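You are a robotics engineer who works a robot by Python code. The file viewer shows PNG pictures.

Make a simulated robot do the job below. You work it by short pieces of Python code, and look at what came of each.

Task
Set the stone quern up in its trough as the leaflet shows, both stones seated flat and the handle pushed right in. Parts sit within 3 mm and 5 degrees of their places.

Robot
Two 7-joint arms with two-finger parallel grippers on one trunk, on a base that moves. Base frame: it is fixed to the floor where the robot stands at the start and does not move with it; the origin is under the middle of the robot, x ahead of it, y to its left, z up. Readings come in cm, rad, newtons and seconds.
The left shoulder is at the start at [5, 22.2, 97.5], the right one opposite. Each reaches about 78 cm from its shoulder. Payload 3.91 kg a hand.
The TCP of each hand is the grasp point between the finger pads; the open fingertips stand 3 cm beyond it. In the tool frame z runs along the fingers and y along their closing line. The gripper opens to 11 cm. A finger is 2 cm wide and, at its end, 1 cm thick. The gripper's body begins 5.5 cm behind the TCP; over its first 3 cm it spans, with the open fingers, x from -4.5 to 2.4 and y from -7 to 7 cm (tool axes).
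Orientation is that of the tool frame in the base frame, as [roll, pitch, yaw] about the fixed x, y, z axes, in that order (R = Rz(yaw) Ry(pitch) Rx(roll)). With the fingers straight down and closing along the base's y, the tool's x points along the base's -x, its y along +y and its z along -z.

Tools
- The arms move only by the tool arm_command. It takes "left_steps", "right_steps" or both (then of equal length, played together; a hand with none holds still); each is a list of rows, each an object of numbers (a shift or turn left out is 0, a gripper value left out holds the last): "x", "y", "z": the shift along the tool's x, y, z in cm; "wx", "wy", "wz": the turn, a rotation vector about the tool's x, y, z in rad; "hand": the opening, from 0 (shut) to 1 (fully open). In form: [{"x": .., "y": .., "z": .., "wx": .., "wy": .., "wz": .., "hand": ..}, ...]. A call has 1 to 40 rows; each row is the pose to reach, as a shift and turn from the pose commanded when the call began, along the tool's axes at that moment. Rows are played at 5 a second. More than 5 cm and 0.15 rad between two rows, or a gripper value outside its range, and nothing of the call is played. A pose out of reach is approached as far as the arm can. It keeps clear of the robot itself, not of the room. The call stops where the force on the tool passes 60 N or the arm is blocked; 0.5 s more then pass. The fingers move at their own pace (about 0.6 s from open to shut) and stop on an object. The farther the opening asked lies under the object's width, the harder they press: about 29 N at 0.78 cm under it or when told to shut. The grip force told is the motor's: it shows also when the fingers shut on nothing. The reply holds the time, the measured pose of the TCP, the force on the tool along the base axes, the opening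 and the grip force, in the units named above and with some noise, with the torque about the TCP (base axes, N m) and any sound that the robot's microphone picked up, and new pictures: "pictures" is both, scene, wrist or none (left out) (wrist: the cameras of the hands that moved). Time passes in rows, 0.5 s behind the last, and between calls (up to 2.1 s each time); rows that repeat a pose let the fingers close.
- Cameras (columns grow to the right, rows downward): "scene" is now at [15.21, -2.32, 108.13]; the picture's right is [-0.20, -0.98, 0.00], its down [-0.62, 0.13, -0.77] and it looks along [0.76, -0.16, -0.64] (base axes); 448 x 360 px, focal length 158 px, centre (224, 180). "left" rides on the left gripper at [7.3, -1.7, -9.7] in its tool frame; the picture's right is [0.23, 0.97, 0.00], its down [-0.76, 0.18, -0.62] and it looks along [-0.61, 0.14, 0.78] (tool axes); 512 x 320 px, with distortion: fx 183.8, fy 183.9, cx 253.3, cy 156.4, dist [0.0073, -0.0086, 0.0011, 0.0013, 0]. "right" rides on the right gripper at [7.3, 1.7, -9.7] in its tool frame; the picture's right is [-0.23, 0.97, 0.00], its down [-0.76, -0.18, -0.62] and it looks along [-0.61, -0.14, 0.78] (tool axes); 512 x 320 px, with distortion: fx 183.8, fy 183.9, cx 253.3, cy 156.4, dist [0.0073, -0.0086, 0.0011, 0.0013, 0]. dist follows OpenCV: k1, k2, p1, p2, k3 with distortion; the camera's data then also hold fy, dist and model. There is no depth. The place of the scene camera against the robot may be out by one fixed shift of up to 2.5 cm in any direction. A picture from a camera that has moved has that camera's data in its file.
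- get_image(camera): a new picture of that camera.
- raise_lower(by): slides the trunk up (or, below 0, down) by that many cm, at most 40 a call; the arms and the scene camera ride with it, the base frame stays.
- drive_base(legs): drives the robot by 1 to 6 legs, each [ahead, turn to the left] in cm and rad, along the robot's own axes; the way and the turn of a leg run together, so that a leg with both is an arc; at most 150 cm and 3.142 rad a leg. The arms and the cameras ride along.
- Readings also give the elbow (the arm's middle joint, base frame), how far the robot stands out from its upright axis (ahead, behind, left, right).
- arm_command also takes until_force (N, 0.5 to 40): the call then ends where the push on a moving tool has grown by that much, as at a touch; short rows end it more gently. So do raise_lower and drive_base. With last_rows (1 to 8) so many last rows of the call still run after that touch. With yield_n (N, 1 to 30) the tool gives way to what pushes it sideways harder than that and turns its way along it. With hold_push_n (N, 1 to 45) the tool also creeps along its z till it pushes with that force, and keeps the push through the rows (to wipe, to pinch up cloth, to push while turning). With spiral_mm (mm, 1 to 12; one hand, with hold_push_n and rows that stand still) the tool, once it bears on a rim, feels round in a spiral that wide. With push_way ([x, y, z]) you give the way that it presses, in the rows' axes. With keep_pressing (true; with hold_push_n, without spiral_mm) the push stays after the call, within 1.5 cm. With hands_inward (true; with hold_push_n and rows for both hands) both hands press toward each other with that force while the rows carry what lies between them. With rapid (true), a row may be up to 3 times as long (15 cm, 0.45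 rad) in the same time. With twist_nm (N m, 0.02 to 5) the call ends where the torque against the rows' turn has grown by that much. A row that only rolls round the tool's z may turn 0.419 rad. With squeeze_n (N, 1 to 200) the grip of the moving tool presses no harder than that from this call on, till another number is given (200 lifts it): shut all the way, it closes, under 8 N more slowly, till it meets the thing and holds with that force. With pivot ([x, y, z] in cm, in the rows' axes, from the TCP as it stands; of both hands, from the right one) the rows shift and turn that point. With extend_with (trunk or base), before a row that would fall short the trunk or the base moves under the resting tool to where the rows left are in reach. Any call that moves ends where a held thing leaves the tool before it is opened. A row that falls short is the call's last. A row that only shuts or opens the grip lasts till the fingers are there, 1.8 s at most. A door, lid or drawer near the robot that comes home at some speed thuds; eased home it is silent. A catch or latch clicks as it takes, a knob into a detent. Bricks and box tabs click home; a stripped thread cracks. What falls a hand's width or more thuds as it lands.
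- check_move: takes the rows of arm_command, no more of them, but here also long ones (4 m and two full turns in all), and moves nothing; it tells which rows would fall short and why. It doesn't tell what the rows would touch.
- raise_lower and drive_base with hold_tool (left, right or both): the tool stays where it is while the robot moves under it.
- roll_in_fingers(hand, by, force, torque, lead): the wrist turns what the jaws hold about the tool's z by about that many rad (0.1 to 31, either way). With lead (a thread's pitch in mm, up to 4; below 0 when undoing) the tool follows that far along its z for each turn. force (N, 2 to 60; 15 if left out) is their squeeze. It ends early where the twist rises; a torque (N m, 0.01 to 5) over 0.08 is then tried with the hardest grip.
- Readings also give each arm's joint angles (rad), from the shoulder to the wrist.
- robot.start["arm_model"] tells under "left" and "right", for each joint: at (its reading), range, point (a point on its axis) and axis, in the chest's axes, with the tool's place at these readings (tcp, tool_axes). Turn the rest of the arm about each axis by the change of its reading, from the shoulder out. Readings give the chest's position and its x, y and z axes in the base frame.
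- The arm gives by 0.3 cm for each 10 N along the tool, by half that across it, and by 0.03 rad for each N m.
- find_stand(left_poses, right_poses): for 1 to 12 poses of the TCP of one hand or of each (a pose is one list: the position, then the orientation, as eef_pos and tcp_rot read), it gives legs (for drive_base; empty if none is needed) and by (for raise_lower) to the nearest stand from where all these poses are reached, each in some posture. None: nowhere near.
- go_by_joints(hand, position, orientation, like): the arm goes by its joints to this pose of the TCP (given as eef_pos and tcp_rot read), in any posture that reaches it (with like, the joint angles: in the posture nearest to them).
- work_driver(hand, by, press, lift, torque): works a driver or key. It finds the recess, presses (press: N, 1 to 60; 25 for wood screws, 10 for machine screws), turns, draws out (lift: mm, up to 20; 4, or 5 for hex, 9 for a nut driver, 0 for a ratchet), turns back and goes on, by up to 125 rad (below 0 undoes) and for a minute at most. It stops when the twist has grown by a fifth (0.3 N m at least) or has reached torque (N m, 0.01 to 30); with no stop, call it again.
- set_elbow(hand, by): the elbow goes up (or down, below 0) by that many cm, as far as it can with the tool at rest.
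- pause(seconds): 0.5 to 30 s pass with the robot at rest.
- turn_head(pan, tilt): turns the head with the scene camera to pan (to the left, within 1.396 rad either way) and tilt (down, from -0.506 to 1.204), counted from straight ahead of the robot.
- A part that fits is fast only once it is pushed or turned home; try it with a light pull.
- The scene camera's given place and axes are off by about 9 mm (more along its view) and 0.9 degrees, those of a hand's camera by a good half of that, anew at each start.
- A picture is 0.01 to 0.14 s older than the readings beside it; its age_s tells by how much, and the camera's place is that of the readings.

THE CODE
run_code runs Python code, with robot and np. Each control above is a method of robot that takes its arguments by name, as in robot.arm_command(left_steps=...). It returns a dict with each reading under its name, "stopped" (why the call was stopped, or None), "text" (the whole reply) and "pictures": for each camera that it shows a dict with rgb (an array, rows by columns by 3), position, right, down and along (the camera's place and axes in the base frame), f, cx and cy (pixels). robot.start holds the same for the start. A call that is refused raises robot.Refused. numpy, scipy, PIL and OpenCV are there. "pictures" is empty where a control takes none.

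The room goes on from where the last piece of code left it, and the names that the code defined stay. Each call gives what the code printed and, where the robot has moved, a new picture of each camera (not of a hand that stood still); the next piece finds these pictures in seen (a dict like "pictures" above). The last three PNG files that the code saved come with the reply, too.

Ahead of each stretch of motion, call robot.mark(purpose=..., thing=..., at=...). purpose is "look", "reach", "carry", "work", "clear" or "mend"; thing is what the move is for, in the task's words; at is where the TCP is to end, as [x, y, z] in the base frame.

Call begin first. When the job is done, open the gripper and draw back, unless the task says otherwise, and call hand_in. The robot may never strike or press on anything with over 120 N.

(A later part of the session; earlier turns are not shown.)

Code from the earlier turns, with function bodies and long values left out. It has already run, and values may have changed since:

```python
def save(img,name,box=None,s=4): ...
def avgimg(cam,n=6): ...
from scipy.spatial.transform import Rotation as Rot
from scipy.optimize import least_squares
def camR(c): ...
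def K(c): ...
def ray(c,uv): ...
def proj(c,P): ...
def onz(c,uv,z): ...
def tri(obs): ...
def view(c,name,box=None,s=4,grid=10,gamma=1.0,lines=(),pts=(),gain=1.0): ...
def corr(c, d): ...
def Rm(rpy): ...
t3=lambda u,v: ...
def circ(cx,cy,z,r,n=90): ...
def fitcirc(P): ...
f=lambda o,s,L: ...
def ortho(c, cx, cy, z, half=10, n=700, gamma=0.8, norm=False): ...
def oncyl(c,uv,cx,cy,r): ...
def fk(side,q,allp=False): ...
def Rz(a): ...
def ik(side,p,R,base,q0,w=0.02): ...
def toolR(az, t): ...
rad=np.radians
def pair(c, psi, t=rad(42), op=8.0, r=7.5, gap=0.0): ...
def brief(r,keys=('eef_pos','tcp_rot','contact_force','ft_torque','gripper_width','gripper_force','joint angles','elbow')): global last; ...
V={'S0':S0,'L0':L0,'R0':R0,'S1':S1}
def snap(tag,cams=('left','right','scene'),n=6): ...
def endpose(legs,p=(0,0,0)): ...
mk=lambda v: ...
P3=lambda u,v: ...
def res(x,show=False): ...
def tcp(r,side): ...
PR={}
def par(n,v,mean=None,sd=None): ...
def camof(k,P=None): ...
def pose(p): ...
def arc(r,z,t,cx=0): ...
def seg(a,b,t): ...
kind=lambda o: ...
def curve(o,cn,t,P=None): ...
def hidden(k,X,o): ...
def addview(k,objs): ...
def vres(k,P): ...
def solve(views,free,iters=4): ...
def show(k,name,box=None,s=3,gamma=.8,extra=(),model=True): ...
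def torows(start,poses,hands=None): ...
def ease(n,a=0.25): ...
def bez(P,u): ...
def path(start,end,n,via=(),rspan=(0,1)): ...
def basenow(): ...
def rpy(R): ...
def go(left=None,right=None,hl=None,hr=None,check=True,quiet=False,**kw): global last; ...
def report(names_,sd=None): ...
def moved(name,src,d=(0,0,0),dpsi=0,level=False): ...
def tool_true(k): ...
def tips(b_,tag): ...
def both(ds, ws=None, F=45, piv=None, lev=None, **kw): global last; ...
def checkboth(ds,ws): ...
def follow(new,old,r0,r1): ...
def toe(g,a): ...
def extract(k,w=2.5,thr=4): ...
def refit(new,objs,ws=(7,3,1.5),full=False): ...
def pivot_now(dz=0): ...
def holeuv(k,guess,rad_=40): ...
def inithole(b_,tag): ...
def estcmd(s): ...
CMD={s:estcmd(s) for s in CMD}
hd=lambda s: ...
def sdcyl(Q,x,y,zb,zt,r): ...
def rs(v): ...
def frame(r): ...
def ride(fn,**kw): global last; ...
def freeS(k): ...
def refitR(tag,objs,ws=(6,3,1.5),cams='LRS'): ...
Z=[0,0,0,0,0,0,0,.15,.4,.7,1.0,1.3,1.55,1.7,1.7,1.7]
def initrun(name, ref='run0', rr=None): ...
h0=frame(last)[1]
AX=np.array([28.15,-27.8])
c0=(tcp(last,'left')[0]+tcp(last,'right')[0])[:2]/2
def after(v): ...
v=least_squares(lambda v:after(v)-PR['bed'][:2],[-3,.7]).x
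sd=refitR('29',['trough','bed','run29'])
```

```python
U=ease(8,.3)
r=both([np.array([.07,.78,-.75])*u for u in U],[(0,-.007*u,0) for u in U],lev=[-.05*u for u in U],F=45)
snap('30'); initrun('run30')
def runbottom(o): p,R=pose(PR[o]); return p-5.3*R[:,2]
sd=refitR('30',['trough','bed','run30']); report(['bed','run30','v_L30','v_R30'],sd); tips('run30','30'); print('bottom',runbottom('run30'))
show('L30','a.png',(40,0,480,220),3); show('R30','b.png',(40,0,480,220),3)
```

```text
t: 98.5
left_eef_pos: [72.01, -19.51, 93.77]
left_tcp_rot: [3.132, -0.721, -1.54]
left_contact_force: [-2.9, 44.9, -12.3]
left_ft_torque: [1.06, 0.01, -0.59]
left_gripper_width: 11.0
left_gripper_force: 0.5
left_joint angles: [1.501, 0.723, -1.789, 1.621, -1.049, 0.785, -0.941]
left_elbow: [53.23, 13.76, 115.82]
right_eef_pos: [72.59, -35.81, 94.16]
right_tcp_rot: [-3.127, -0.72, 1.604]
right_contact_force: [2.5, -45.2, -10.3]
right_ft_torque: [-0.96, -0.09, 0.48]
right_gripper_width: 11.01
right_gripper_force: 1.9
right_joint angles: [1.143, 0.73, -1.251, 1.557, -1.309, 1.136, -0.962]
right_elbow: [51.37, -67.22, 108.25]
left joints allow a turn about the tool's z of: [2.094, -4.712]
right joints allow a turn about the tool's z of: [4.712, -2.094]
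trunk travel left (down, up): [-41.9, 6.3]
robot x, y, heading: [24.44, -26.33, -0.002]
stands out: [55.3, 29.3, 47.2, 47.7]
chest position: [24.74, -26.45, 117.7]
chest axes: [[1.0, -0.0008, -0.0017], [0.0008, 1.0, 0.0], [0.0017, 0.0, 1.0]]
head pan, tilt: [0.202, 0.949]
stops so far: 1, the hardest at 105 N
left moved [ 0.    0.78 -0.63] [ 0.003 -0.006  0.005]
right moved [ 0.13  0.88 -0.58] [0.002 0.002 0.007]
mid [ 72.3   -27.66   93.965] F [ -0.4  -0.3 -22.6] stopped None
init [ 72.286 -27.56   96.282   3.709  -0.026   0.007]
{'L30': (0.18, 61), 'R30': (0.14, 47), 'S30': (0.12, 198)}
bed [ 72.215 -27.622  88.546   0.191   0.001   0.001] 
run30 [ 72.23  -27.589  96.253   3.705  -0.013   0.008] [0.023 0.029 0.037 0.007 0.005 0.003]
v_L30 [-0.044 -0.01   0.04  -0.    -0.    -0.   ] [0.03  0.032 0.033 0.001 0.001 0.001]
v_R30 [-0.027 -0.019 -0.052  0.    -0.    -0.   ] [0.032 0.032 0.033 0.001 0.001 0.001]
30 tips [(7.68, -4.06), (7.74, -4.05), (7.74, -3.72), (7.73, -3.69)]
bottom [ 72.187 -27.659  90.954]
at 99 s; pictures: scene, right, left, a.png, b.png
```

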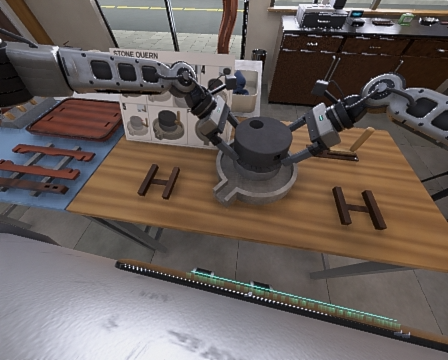

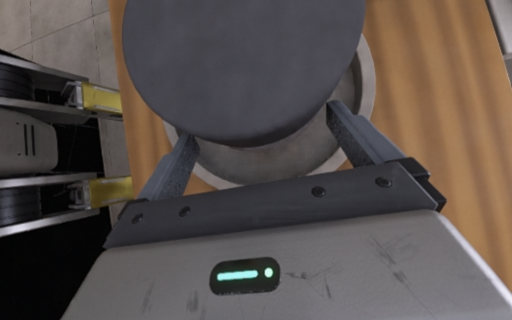

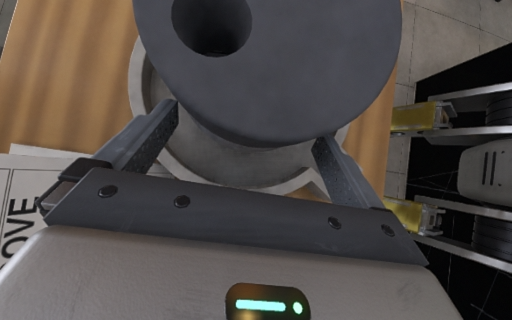

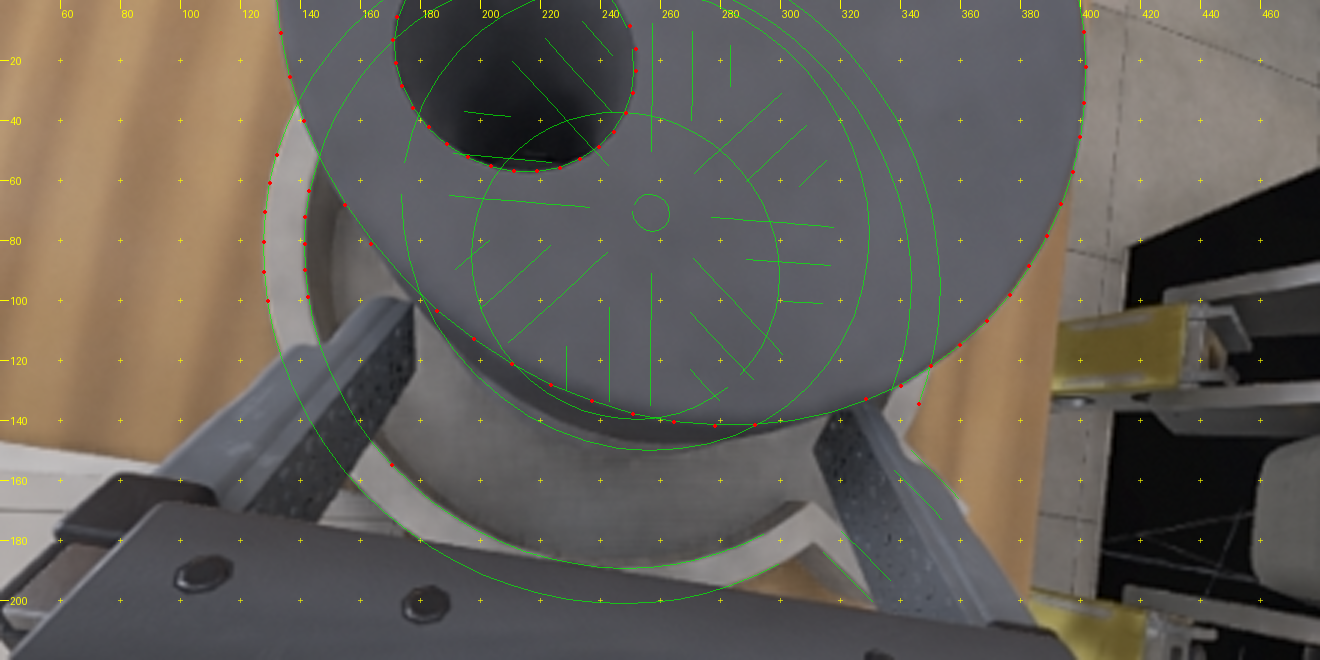

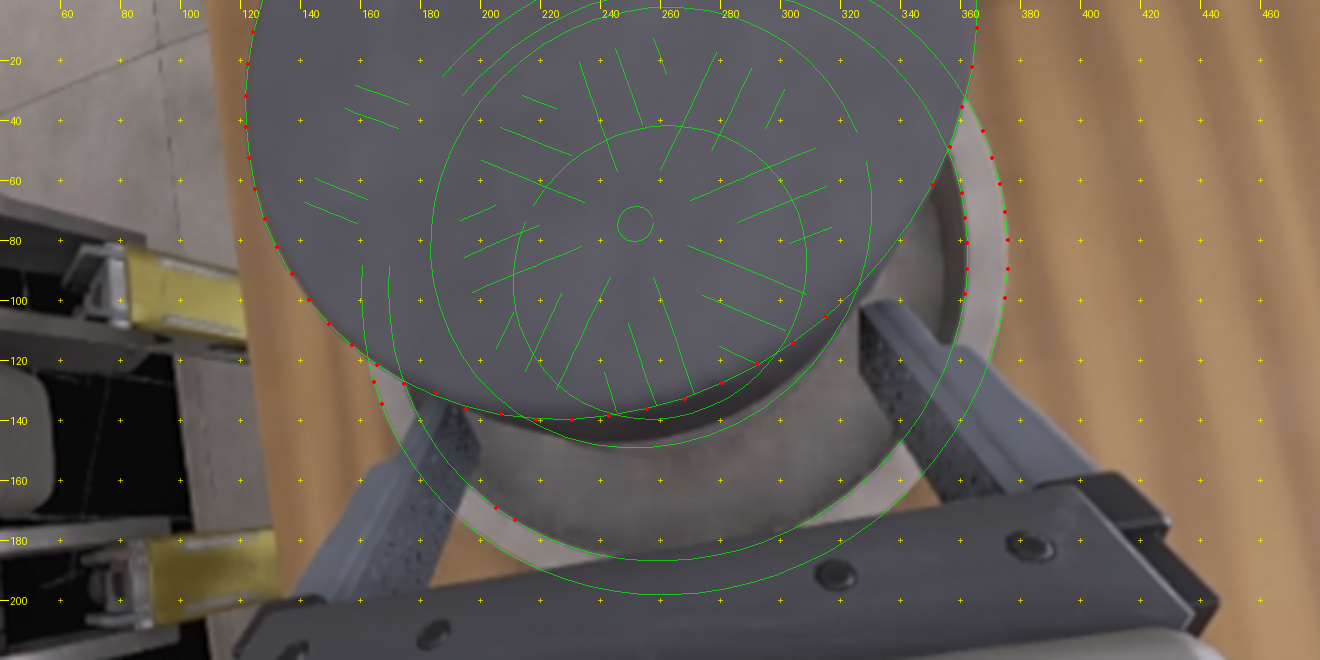

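```python
U=ease(8,.3)
r=both([np.array([.04*min(1,3*u),0.02,-1.35*u]) for u in U],lev=[-.03*min(1,3*u) for u in U],F=45)
Fz=r['left_contact_force'][2]+r['right_contact_force'][2]
if Fz<-15 and not r['stopped']:
    r=both([np.array([0,0,-1.8*u]) for u in ease(9,.3)],F=45)
snap('31'); initrun('run31')
sd=refitR('31',['trough','bed','run31']); report(['bed','run31','v_L31','v_R31'],sd); tips('run31','31'); print('bottom',runbottom('run31'))
show('L31','a.png',(40,0,480,220),3); show('R31','b.png',(40,0,480,220),3); show('S31','c.png',(180,90,340,230),7,.7,model=False)
```

```text
t: 100.6
left_eef_pos: [72.05, -19.31, 92.57]
left_tcp_rot: [3.14, -0.722, -1.551]
left_contact_force: [-3.2, 45.1, -11.0]
left_ft_torque: [1.02, -0.08, -0.65]
left_gripper_width: 11.0
left_gripper_force: 0.1
left_joint angles: [1.471, 0.716, -1.787, 1.604, -1.056, 0.771, -0.969]
left_elbow: [53.15, 13.58, 114.81]
right_eef_pos: [72.55, -35.83, 92.59]
right_tcp_rot: [-3.134, -0.721, 1.605]
right_contact_force: [1.7, -44.1, -10.8]
right_ft_torque: [-0.96, 0.07, 0.52]
right_gripper_width: 11.01
right_gripper_force: 1.8
right_joint angles: [1.115, 0.724, -1.258, 1.545, -1.323, 1.11, -0.981]
right_elbow: [50.79, -66.99, 107.64]
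left joints allow a turn about the tool's z of: [2.094, -4.712]
right joints allow a turn about the tool's z of: [4.712, -1.92]
trunk travel left (down, up): [-41.9, 6.3]
robot x, y, heading: [24.44, -26.33, -0.002]
stands out: [55.2, 29.3, 47.1, 47.5]
chest position: [24.75, -26.45, 117.7]
chest axes: [[1.0, -0.0008, -0.0018], [0.0008, 1.0, 0.0], [0.0018, 0.0, 1.0]]
head pan, tilt: [0.202, 0.949]
stops so far: 1, the hardest at 105 N
left moved [ 0.04  0.2  -1.2 ] [-0.001 -0.006 -0.006]
right moved [-0.04 -0.02 -1.57] [ 0.001 -0.005 -0.004]
mid [ 72.3  -27.57  92.58] F [ -1.5   1.  -21.8] stopped None
t: 102.7
left_eef_pos: [72.02, -19.48, 91.33]
left_tcp_rot: [3.141, -0.739, -1.554]
left_contact_force: [-1.6, 45.9, 0.9]
left_ft_torque: [0.7, 0.15, -0.76]
left_gripper_width: 11.0
left_gripper_force: 0.5
left_joint angles: [1.429, 0.709, -1.777, 1.576, -1.047, 0.759, -1.011]
left_elbow: [53.32, 13.58, 114.13]
right_eef_pos: [72.56, -35.83, 91.42]
right_tcp_rot: [-3.136, -0.729, 1.601]
right_contact_force: [0.3, -46.2, 0.8]
right_ft_torque: [-0.76, 0.21, 0.34]
right_gripper_width: 11.01
right_gripper_force: 2.2
right_joint angles: [1.089, 0.717, -1.258, 1.522, -1.321, 1.091, -1.014]
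right_elbow: [50.85, -66.84, 107.3]
left joints allow a turn about the tool's z of: [2.094, -4.887]
right joints allow a turn about the tool's z of: [4.887, -1.92]
trunk travel left (down, up): [-41.9, 6.3]
robot x, y, heading: [24.44, -26.34, -0.004]
stands out: [55.2, 29.3, 46.9, 47.4]
chest position: [24.56, -26.53, 117.69]
chest axes: [[1.0, -0.0009, 0.0003], [0.0009, 1.0, 0.0], [-0.0003, 0.0, 1.0]]
head pan, tilt: [0.202, 0.949]
stops so far: 1, the hardest at 105 N
left moved [-0.03 -0.17 -1.24] [-0.017 -0.001 -0.002]
right moved [ 0.01  0.   -1.17] [ 0.008 -0.001 -0.005]
mid [ 72.29  -27.655  91.375] F [-1.3 -0.3  1.7] stopped None
init [ 72.266 -27.679  93.73    3.706   0.004   0.001]
{'L31': (0.23, 64), 'R31': (0.21, 55), 'S31': (0.12, 184)}
bed [ 72.215 -27.622  88.546   0.191   0.001   0.001] 
run31 [ 72.264 -27.593  93.759   3.697   0.001   0.005] [0.021 0.029 0.032 0.007 0.005 0.004]
v_L31 [-0.041 -0.127  0.026  0.    -0.    -0.   ] [0.028 0.032 0.026 0.001 0.001 0.001]
v_R31 [ 0.054 -0.089 -0.102  0.001  0.001  0.   ] [0.03  0.032 0.026 0.001 0.001 0.001]
31 tips [(7.61, -4.03), (7.57, -3.98), (7.83, -3.8), (7.64, -3.82)]
bottom [ 72.237 -27.586  88.459]
at 103 s; pictures: scene, right, left, a.png, b.png, c.png
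```

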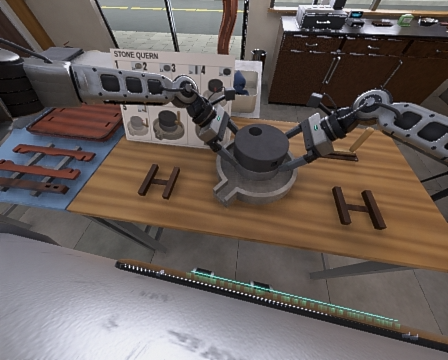

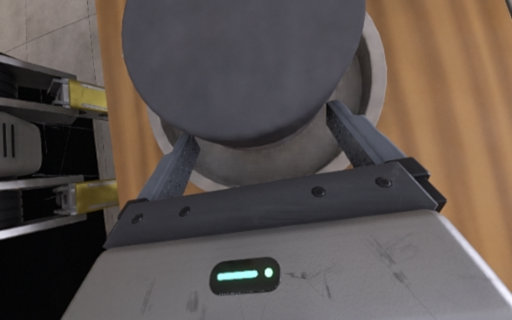

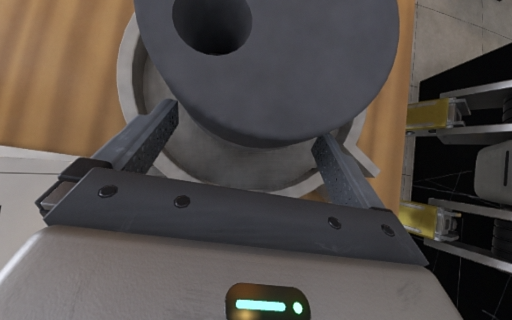

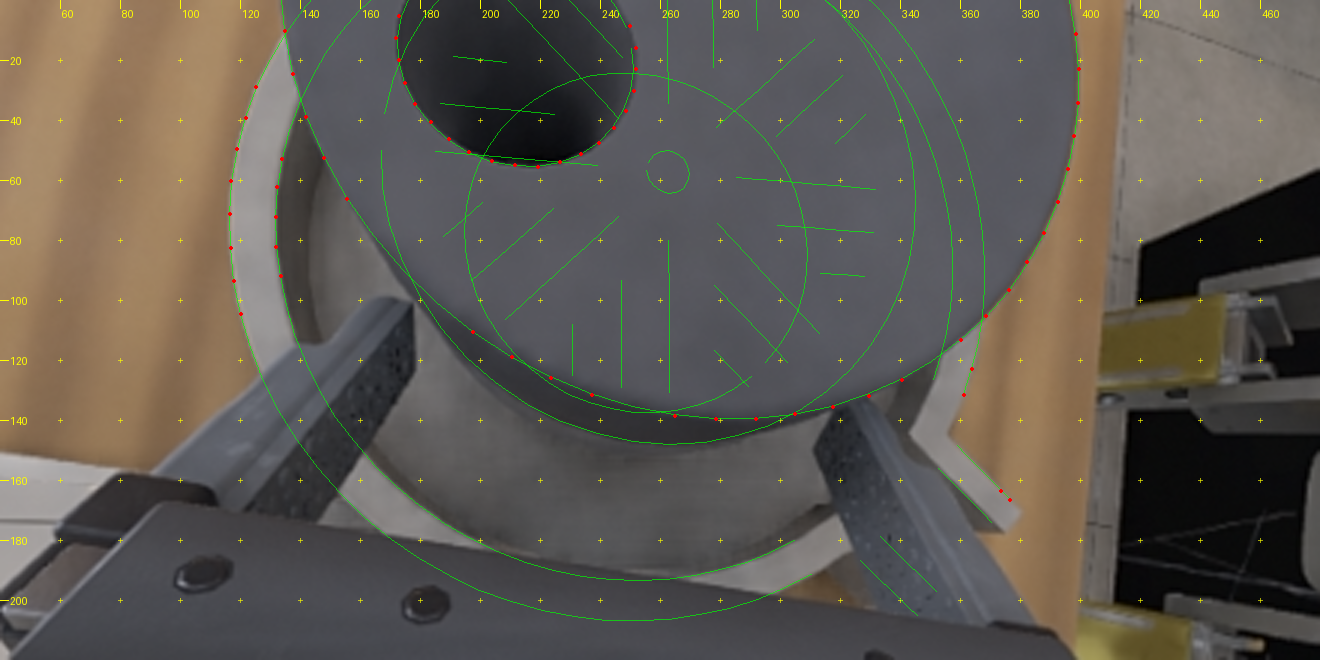

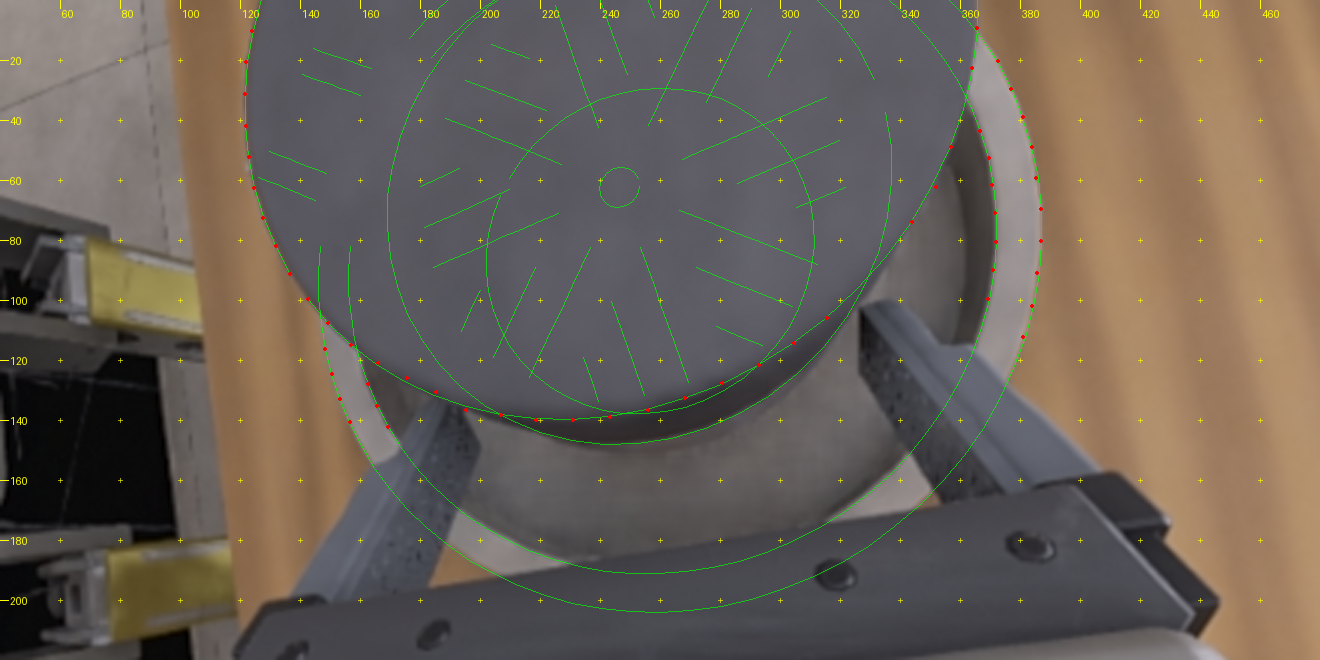

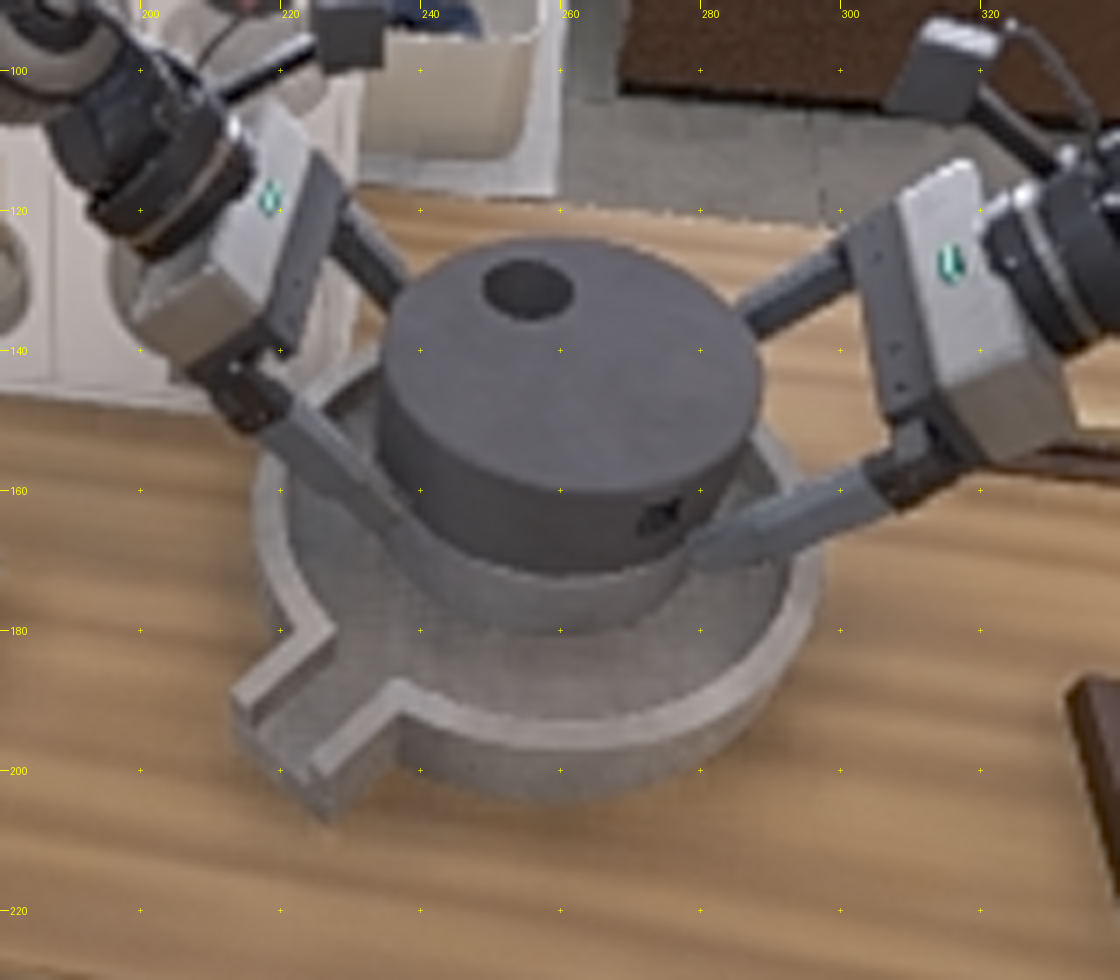

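```python
YS=PR['trough'][3]+np.pi/2; dpsi=YS-3.701+0.03
checkboth([np.zeros(3)]*2,[(0,0,dpsi/2),(0,0,dpsi)])
robot.mark(purpose='work',thing='runner stone',at=[76.1,-34.9,91.4])
n=15; W=np.r_[ease(2),np.ones(n-2)]; U=np.r_[0,ease(n-1,.25)]
pv=np.array(pivot_now()); pv*=1+.2/np.linalg.norm(pv)*0
r=both([np.array([0.05,0,.25])*w for w in W],[(0,0,dpsi*u) for u in U],F=30)
snap('32'); initrun('run32')
sd=refitR('32',['trough','bed','run32']); report(['bed','run32','v_L32','v_R32'],sd); tips('run32','32'); print('bottom',runbottom('run32'),YS)
show('L32','a.png',(40,0,480,220),3); show('R32','b.png',(40,0,480,220),3); show('S32','c.png',(180,90,400,230),6,.7)
```

```text
every row is in reach
t: 106.1
left_eef_pos: [68.51, -20.42, 91.27]
left_tcp_rot: [-3.136, -0.75, -1.099]
left_contact_force: [-22.1, 25.4, -1.6]
left_ft_torque: [0.44, 0.25, -0.99]
left_gripper_width: 11.0
left_gripper_force: 0.4
left_joint angles: [1.604, 0.766, -2.053, 1.977, -2.002, 0.41, 0.344]
left_elbow: [52.55, 15.04, 117.71]
right_eef_pos: [76.2, -35.01, 91.48]
right_tcp_rot: [-3.126, -0.74, 2.041]
right_contact_force: [19.1, -22.3, -8.3]
right_ft_torque: [-0.73, -0.08, -0.54]
right_gripper_width: 11.01
right_gripper_force: 1.6
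right_joint angles: [1.206, 0.396, -1.255, 0.937, -1.199, 1.517, -1.593]
right_elbow: [56.28, -58.27, 108.13]
left joints allow a turn about the tool's z of: [4.363, -2.967]
right joints allow a turn about the tool's z of: [5.061, -1.396]
trunk travel left (down, up): [-41.9, 6.3]
robot x, y, heading: [24.44, -26.33, -0.002]
stands out: [62.9, 29.3, 48.5, 38.9]
chest position: [24.63, -26.32, 117.64]
chest axes: [[1.0, -0.0008, -0.0007], [0.0008, 1.0, -0.0003], [0.0007, 0.0003, 1.0]]
head pan, tilt: [0.202, 0.949]
stops so far: 1, the hardest at 105 N
left moved [-3.51 -0.94 -0.06] [-0.01  -0.007  0.459]
right moved [3.64 0.82 0.06] [0.009 0.01  0.447]
mid [ 72.355 -27.715  91.375] F [-3.   3.1 -9.9] stopped None
init [ 72.342 -27.7    93.761   4.157  -0.007  -0.001]
{'L32': (0.2, 67), 'R32': (0.15, 51), 'S32': (0.12, 141)}
bed [ 72.215 -27.622  88.546   0.191   0.001   0.001] 
run32 [ 72.373 -27.645  93.788   4.152   0.      0.001] [0.025 0.03  0.035 0.007 0.005 0.004]
v_L32 [ 0.064 -0.09  -0.02   0.     0.001  0.   ] [0.028 0.035 0.025 0.001 0.001 0.001]
v_R32 [-0.004 -0.072  0.055 -0.     0.     0.   ] [0.029 0.035 0.026 0.001 0.001 0.001]
32 tips [(7.77, -4.02), (7.52, -3.98), (7.74, -3.96), (7.78, -3.84)]
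bottom [ 72.37  -27.644  88.488] 4.146853575680288
at 106 s; pictures: scene, right, left, a.png, b.png, c.png
```

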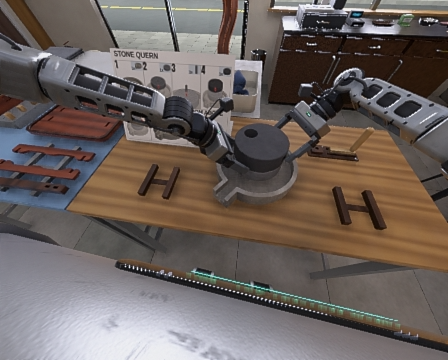

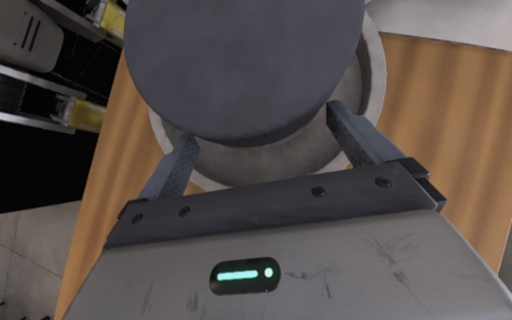

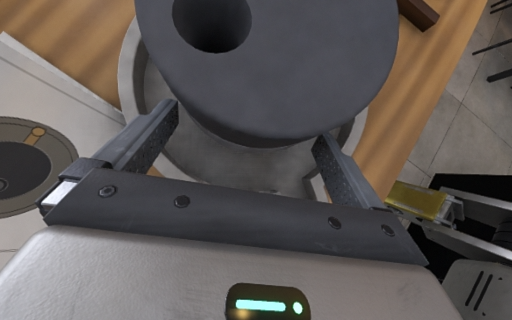

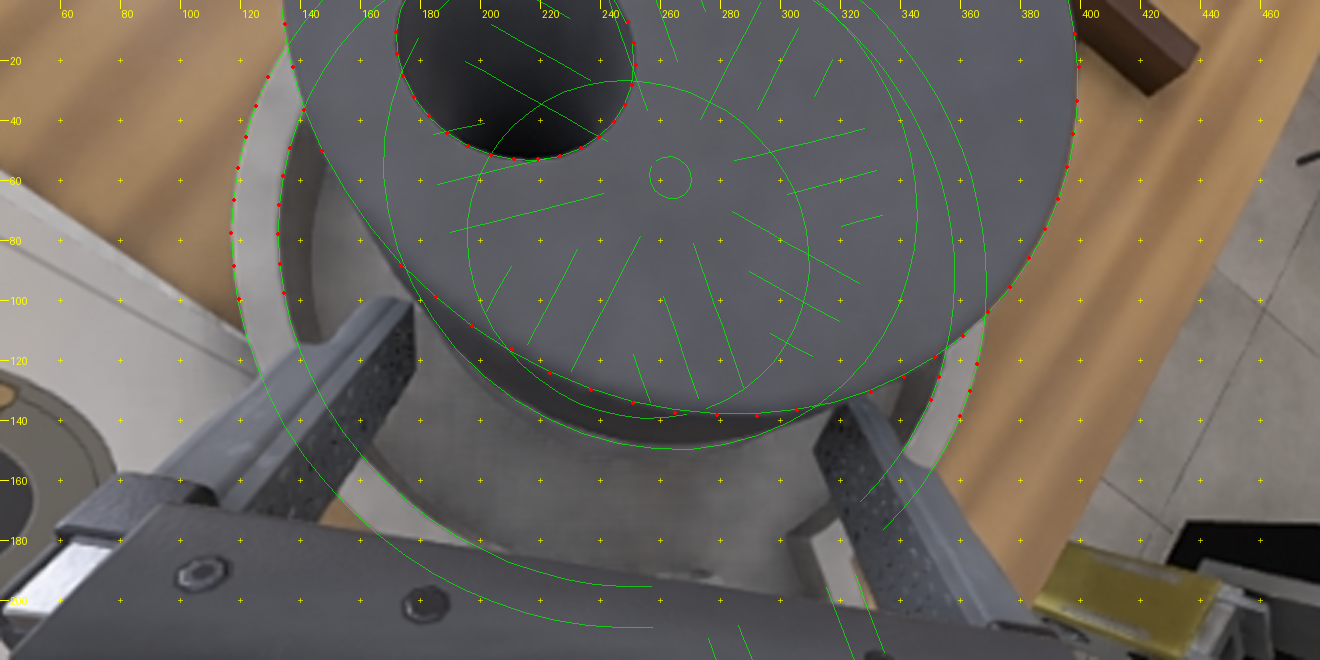

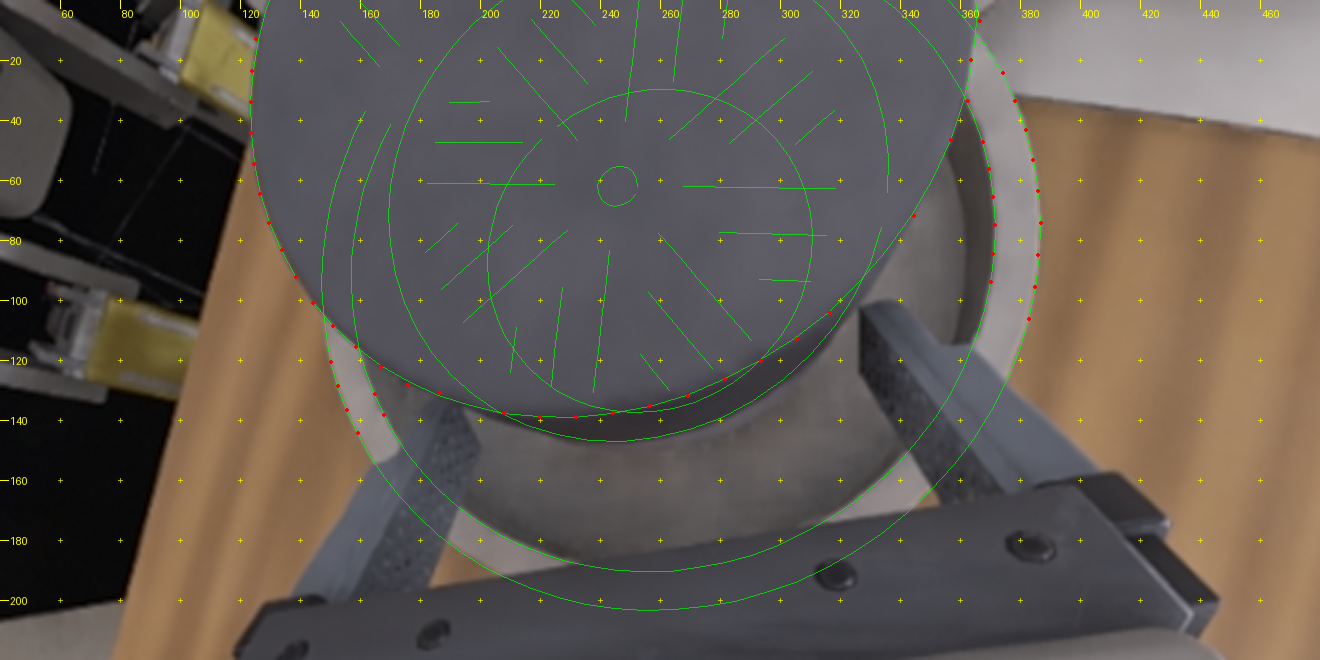

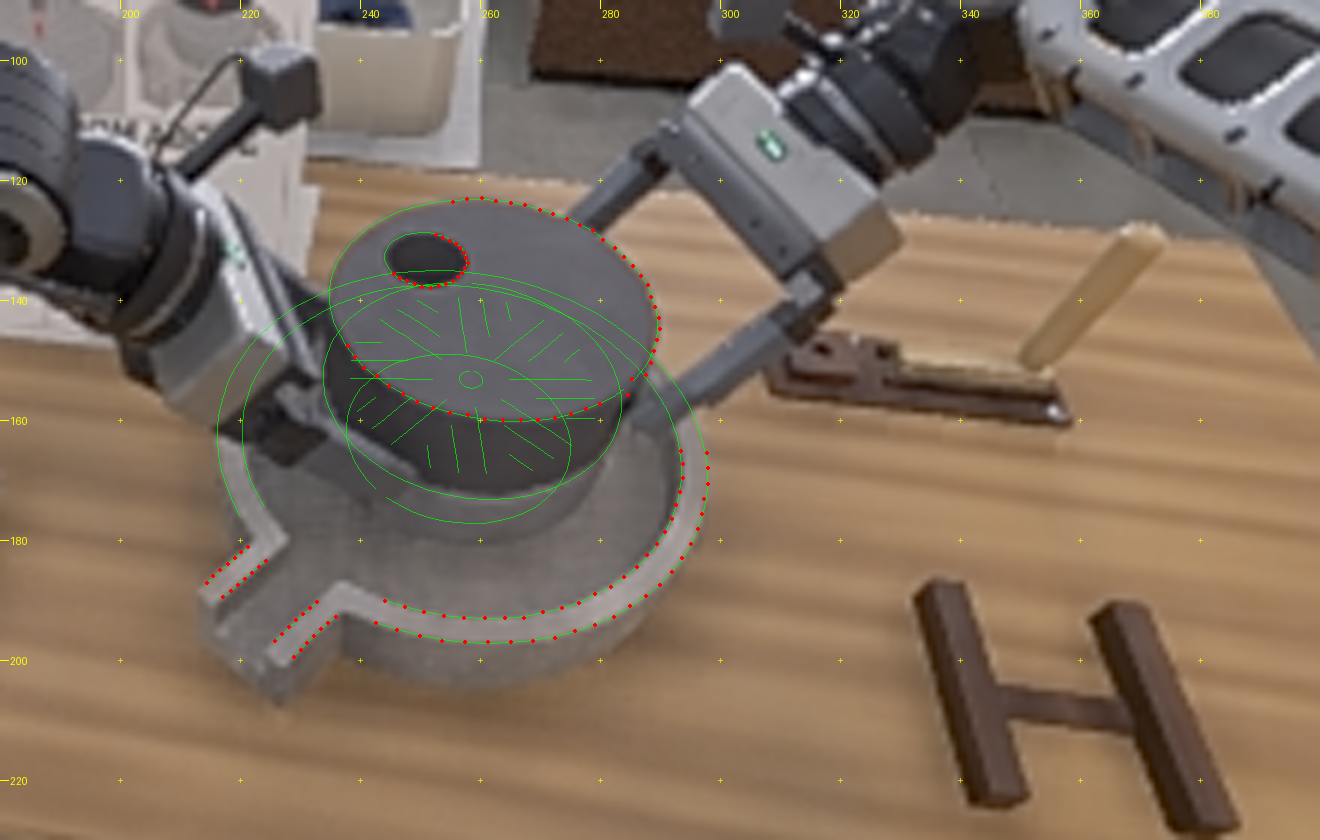

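```python
b=basenow(); q=np.array(last['right_joint angles'])
HU=np.array([86.77,-62.02]); ins=YS-np.pi; e=np.array([np.cos(ins),np.sin(ins),0])
for az in (3,20):
    q0=q.copy()
    for nm,pt,a in (('pick',np.r_[HU,83.9],rad(az)),('pre',np.r_[72.3,-27.6,94.7]-e*17,rad(az-93)+ins),('in',np.r_[72.3,-27.6,94.7]-e*10.9,rad(az-93)+ins)):
        R=toolR(a,rad(45)); q0,err,P=ik('right',pt-R@[0,0,1.5],R,b,q0); print(az,nm,q0.round(2),round(err,2),P[3].round(0),P[5].round(0))
show('R20','a.png',(230,120,310,190),12,.8,model=False); show('L25','b.png',(0,100,130,190),9,.8,model=False); show('S25','c.png',(185,65,250,135),14,.8,model=False)
```

```text
3 pick [ 0.54  0.65 -0.42  1.31 -2.48  0.86  0.14] 0.0 [ 44. -66.  98.] [ 72. -63.  98.]
3 pre [ 1.49  0.53 -1.85  2.32 -2.39  1.96  2.33] 0.0 [ 56. -62. 115.] [ 51. -34. 109.]
3 in [ 1.49  0.36 -1.8   2.1  -2.35  1.94  2.28] 0.0 [ 58. -57. 115.] [ 54. -29. 109.]
20 pick [ 0.88  0.9  -1.08  1.17 -1.73  0.57 -0.26] 0.0 [ 45. -71. 106.] [ 73. -67.  98.]
20 pre [ 1.    0.72 -1.41  2.45 -2.81  1.94  1.7 ] 0.0 [ 50. -67. 105.] [ 49. -38. 109.]
20 in [ 1.04  0.51 -1.41  2.25 -2.8   1.96  1.68] 0.0 [ 53. -61. 104.] [ 52. -33. 109.]
at 106 s; pictures: a.png, b.png, c.png
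```

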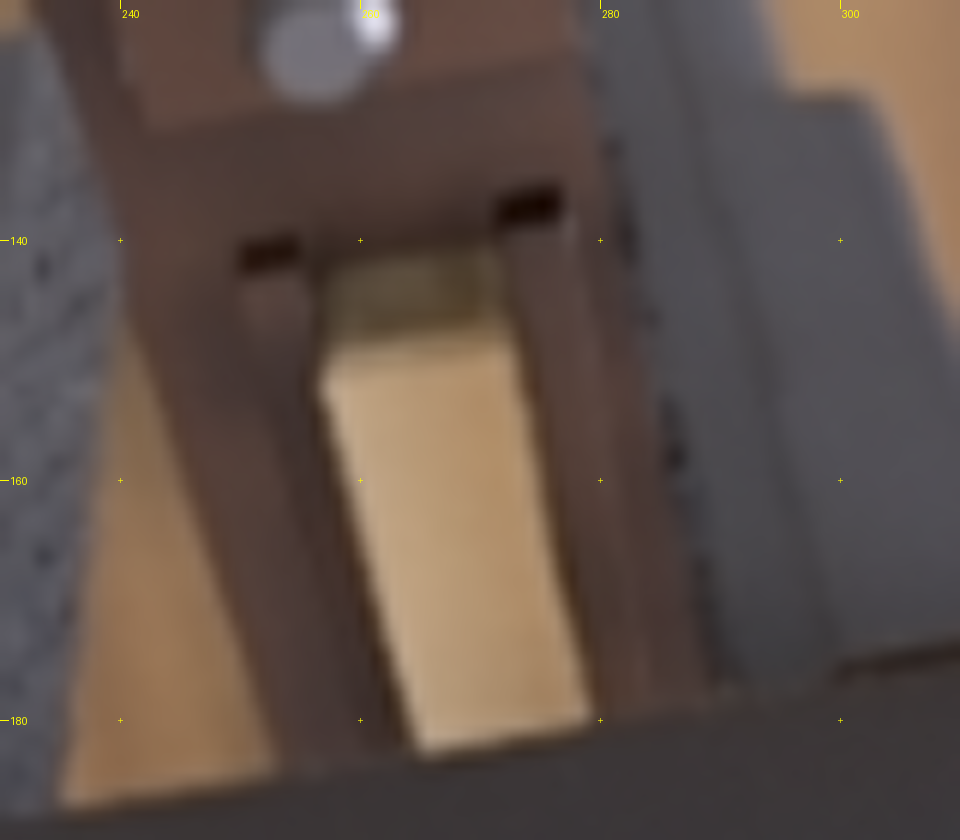

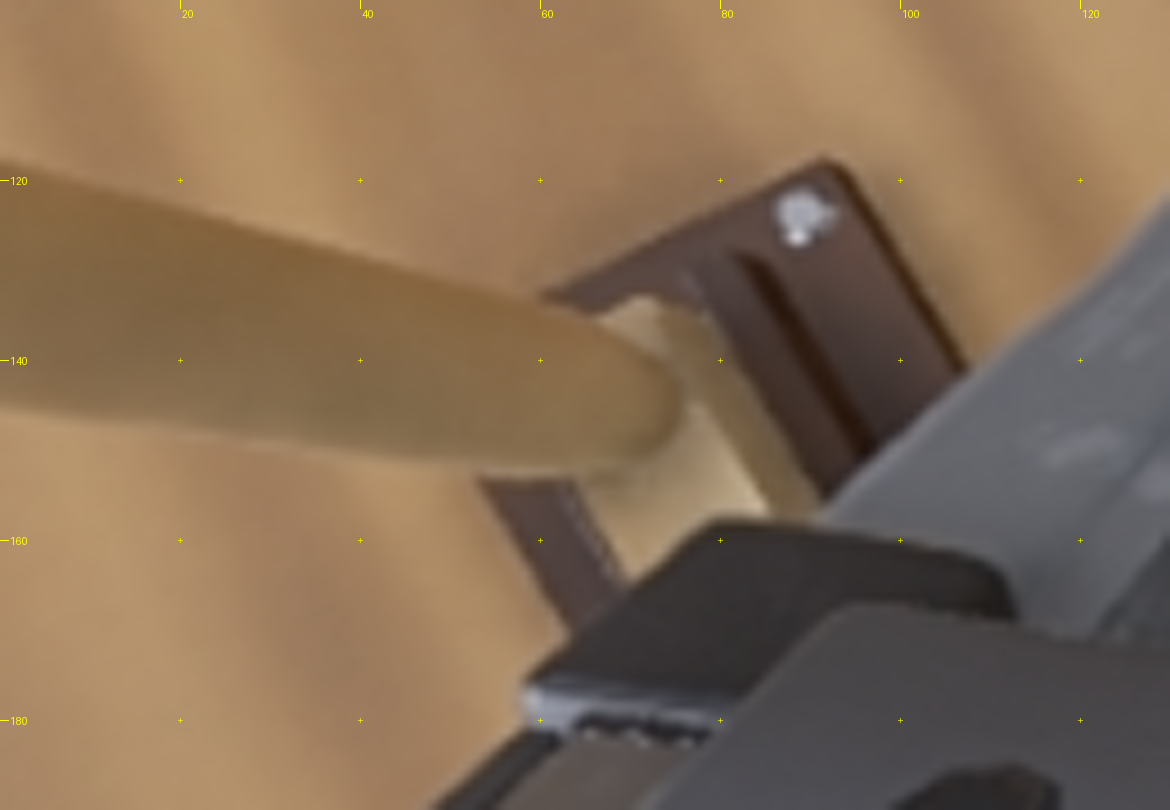

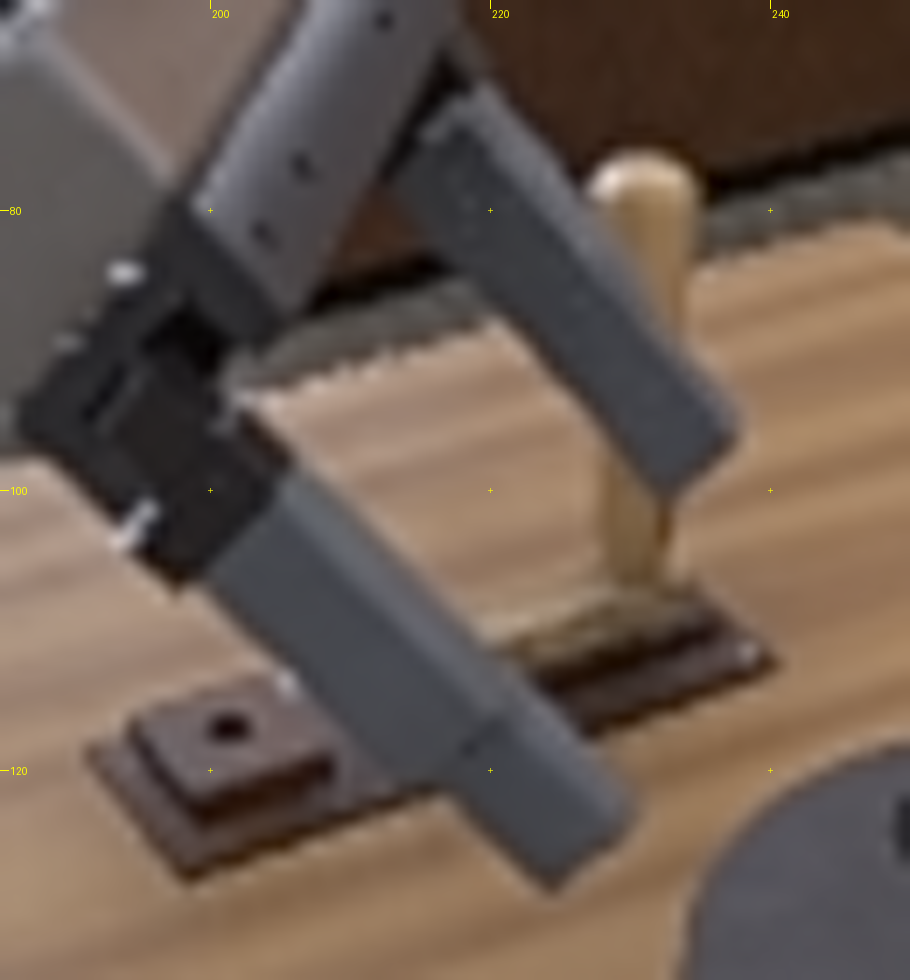

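```python
c=camof('R20')
print('tenon top corners',onz(c,f((230,120),12,[(321,370),(512,340),(418,752),(591,718)]),81.9))
print('tenon bottom',onz(c,f((230,120),12,[(328,265),(497,238)]),80.3))
print('bar rear',onz(camof('L25'),f((0,100),9,[(645,294),(770,512),(580,480),(632,583)]),81.9))
CMD={s:estcmd(s) for s in CMD}
TH=rad(40)
for az in (35,42,48):
    RH=toolR(rad(az),TH); RI=toolR(rad(az-93)+ins,TH); G=np.r_[HU,84.1]-RH@[0,0,1.5]
    S_=np.r_[72.3,-27.6,94.8]-RI@[0,0,1.5]
    W_=[(CMD['right'][0]-hd('right')*4,CMD['right'][1]),(np.array([78,-54,96.]),toolR(rad(70),TH)),(G-RH[:,2]*5,RH),(G,RH),(G+[0,0,5],RH),(S_-e*17,RI),(S_-e*10.5,RI)]
    Lp=(CMD['left'][0]-hd('left')*7+[0,0,3],CMD['left'][1])
    print(az,robot.check_move(right_steps=torows(CMD['right'],W_),left_steps=torows(CMD['left'],[Lp]*len(W_)))['text'])
    q0=q.copy()
    for p_,R_ in W_[2:]:
        q0,err,P=ik('right',p_,R_,b,q0); print('  ',q0.round(2),round(err,2),P[3].round(0),P[5].round(0))
```

```text
tenon top corners [[ 85.579 -54.826  81.9  ]
 [ 87.474 -54.775  81.9  ]
 [ 85.803 -60.36   81.9  ]
 [ 87.788 -60.132  81.9  ]]
tenon bottom [[ 85.69  -54.677  80.3  ]
 [ 87.456 -54.637  80.3  ]]
bar rear [[ 86.024 -63.537  81.9  ]
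 [ 85.931 -60.117  81.9  ]
 [ 87.751 -61.6    81.9  ]
 [ 87.778 -60.047  81.9  ]]
35 right hand would fall short: row 6 (row 6: joint 4, 5 at its end (1 is at the shoulder); short by 1.1 cm and 0.017 rad; another posture of the arm reaches the last pose; with extend_with the robot looks for a place from which the rows are in reach)
   [ 0.93  1.06 -1.16  1.18 -1.08  0.63 -0.97] 0.0 [ 43. -74. 109.] [ 71. -73. 100.]
   [ 0.94  0.88 -1.16  0.97 -1.07  0.63 -1.05] 0.0 [ 46. -70. 106.] [ 74. -71.  97.]
   [ 1.03  0.97 -1.2   1.1  -1.15  0.66 -0.88] 0.0 [ 46. -72. 109.] [ 74. -71. 102.]
   [ 2.02  0.44 -2.52  2.46 -2.69  1.34  2.38] 1.76 [ 55. -60. 128.] [ 49. -41. 108.]
   [ 1.99  0.31 -2.39  2.34 -2.58  1.33  2.37] 0.0 [ 56. -56. 128.] [ 51. -36. 108.]
42 right hand would fall short: row 6 (row 6: joint 4, 5 at its end (1 is at the shoulder); short by 1.7 cm and 0.035 rad; another posture of the arm reaches the last pose; with extend_with the robot looks for a place from which the rows are in reach)
   [ 0.92  0.99 -1.08  1.02 -1.01  0.81 -1.18] 0.0 [ 44. -72. 108.] [ 72. -75. 100.]
   [ 0.94  0.82 -1.08  0.82 -1.03  0.8  -1.25] 0.0 [ 48. -69. 106.] [ 75. -73.  97.]
   [ 1.02  0.91 -1.12  0.97 -1.08  0.82 -1.09] 0.0 [ 47. -71. 108.] [ 75. -73. 102.]
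   [ 1.98  0.61 -2.5   2.46 -2.81  1.24  2.17] 2.24 [ 53. -65. 126.] [ 50. -43. 107.]
   [ 1.94  0.45 -2.36  2.37 -2.7   1.28  2.2 ] 0.0 [ 56. -60. 126.] [ 51. -38. 108.]
48 right hand would fall short: row 6 (row 6: joint 4, 5 at its end (1 is at the shoulder); short by 1.6 cm and 0.035 rad; another posture of the arm reaches the last pose; with extend_with the robot looks for a place from which the rows are in reach)
   [ 0.96  0.91 -1.04  0.85 -1.    0.97 -1.33] 0.0 [ 46. -71. 107.] [ 74. -77. 100.]
   [ 0.98  0.74 -1.04  0.65 -1.01  0.96 -1.41] 0.0 [ 49. -67. 106.] [ 76. -74.  97.]
   [ 1.04  0.85 -1.07  0.83 -1.05  0.96 -1.25] 0.0 [ 48. -70. 108.] [ 76. -74. 102.]
   [ 1.17  1.04 -1.61  2.46 -2.81  1.25  1.39] 2.35 [ 45. -73. 111.] [ 50. -45. 108.]
   [ 1.46  0.77 -1.89  2.39 -2.81  1.34  1.65] 0.0 [ 52. -68. 115.] [ 51. -40. 108.]
at 106 s; pictures: scene
```

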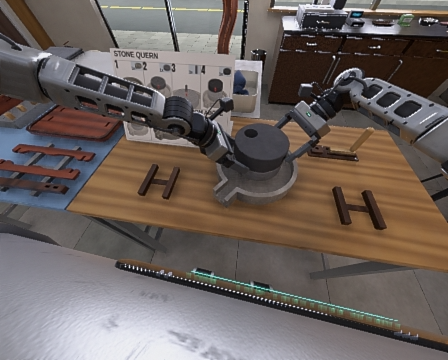

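```python
b2=(b[0]-9,b[1],b[2],b[3])
for TH in (rad(40),rad(45)):
  for az in (40,48):
    RI=toolR(rad(az-93)+ins,TH); S_=np.r_[72.3,-27.6,94.8]-RI@[0,0,1.5]; q0=np.array([1.1,1.0,-1.3,1.8,-1.4,.7,0])
    for p_ in (S_-e*17.5,S_-e*10.5):
        q0,err,P=ik('right',p_,RI,b2,q0); print(round(np.degrees(TH)),az,q0.round(2),round(err,2),P[3].round(0),P[5].round(0))
    RH=toolR(rad(az),TH); G=np.r_[HU,84.1]-RH@[0,0,1.5]; sh=np.array([9,0,0])
    W_=[(CMD['right'][0]-hd('right')*4,CMD['right'][1]),(np.array([78,-54,96.]),toolR(rad(70),TH)),(G-RH[:,2]*5,RH),(G,RH),(G+[0,0,5],RH),(S_-e*17.5+sh,RI),(S_-e*10.5+sh,RI)]
    print(robot.check_move(right_steps=torows(CMD['right'],W_),left_steps=torows(CMD['left'],[Lp]*len(W_)))['text'])
```

```text
40 40 [ 0.92  0.89 -1.23  2.25 -2.81  1.35  1.24] 0.0 [ 37. -71. 106.] [ 47. -44. 108.]
40 40 [ 1.03  0.65 -1.3   2.06 -2.81  1.4   1.26] 0.0 [ 42. -65. 105.] [ 51. -38. 108.]
every row is in reach
40 48 [ 0.82  0.95 -1.12  2.25 -2.74  1.2   1.06] 0.0 [ 35. -72. 106.] [ 48. -46. 108.]
40 48 [ 0.91  0.69 -1.16  2.07 -2.77  1.29  1.05] 0.0 [ 40. -66. 103.] [ 51. -40. 108.]
every row is in reach
45 40 [ 0.95  0.87 -1.21  2.23 -2.68  1.39  1.19] 0.0 [ 38. -70. 106.] [ 48. -44. 109.]
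45 40 [ 1.02  0.63 -1.24  2.02 -2.7   1.45  1.19] 0.0 [ 42. -64. 105.] [ 52. -38. 109.]
every row is in reach
45 48 [ 0.94  0.94 -1.18  2.22 -2.6   1.24  1.05] 0.0 [ 36. -72. 107.] [ 49. -46. 109.]
45 48 [ 1.01  0.69 -1.22  2.04 -2.64  1.32  1.05] 0.0 [ 41. -66. 105.] [ 53. -40. 109.]
every row is in reach
at 106 s; pictures: scene
```

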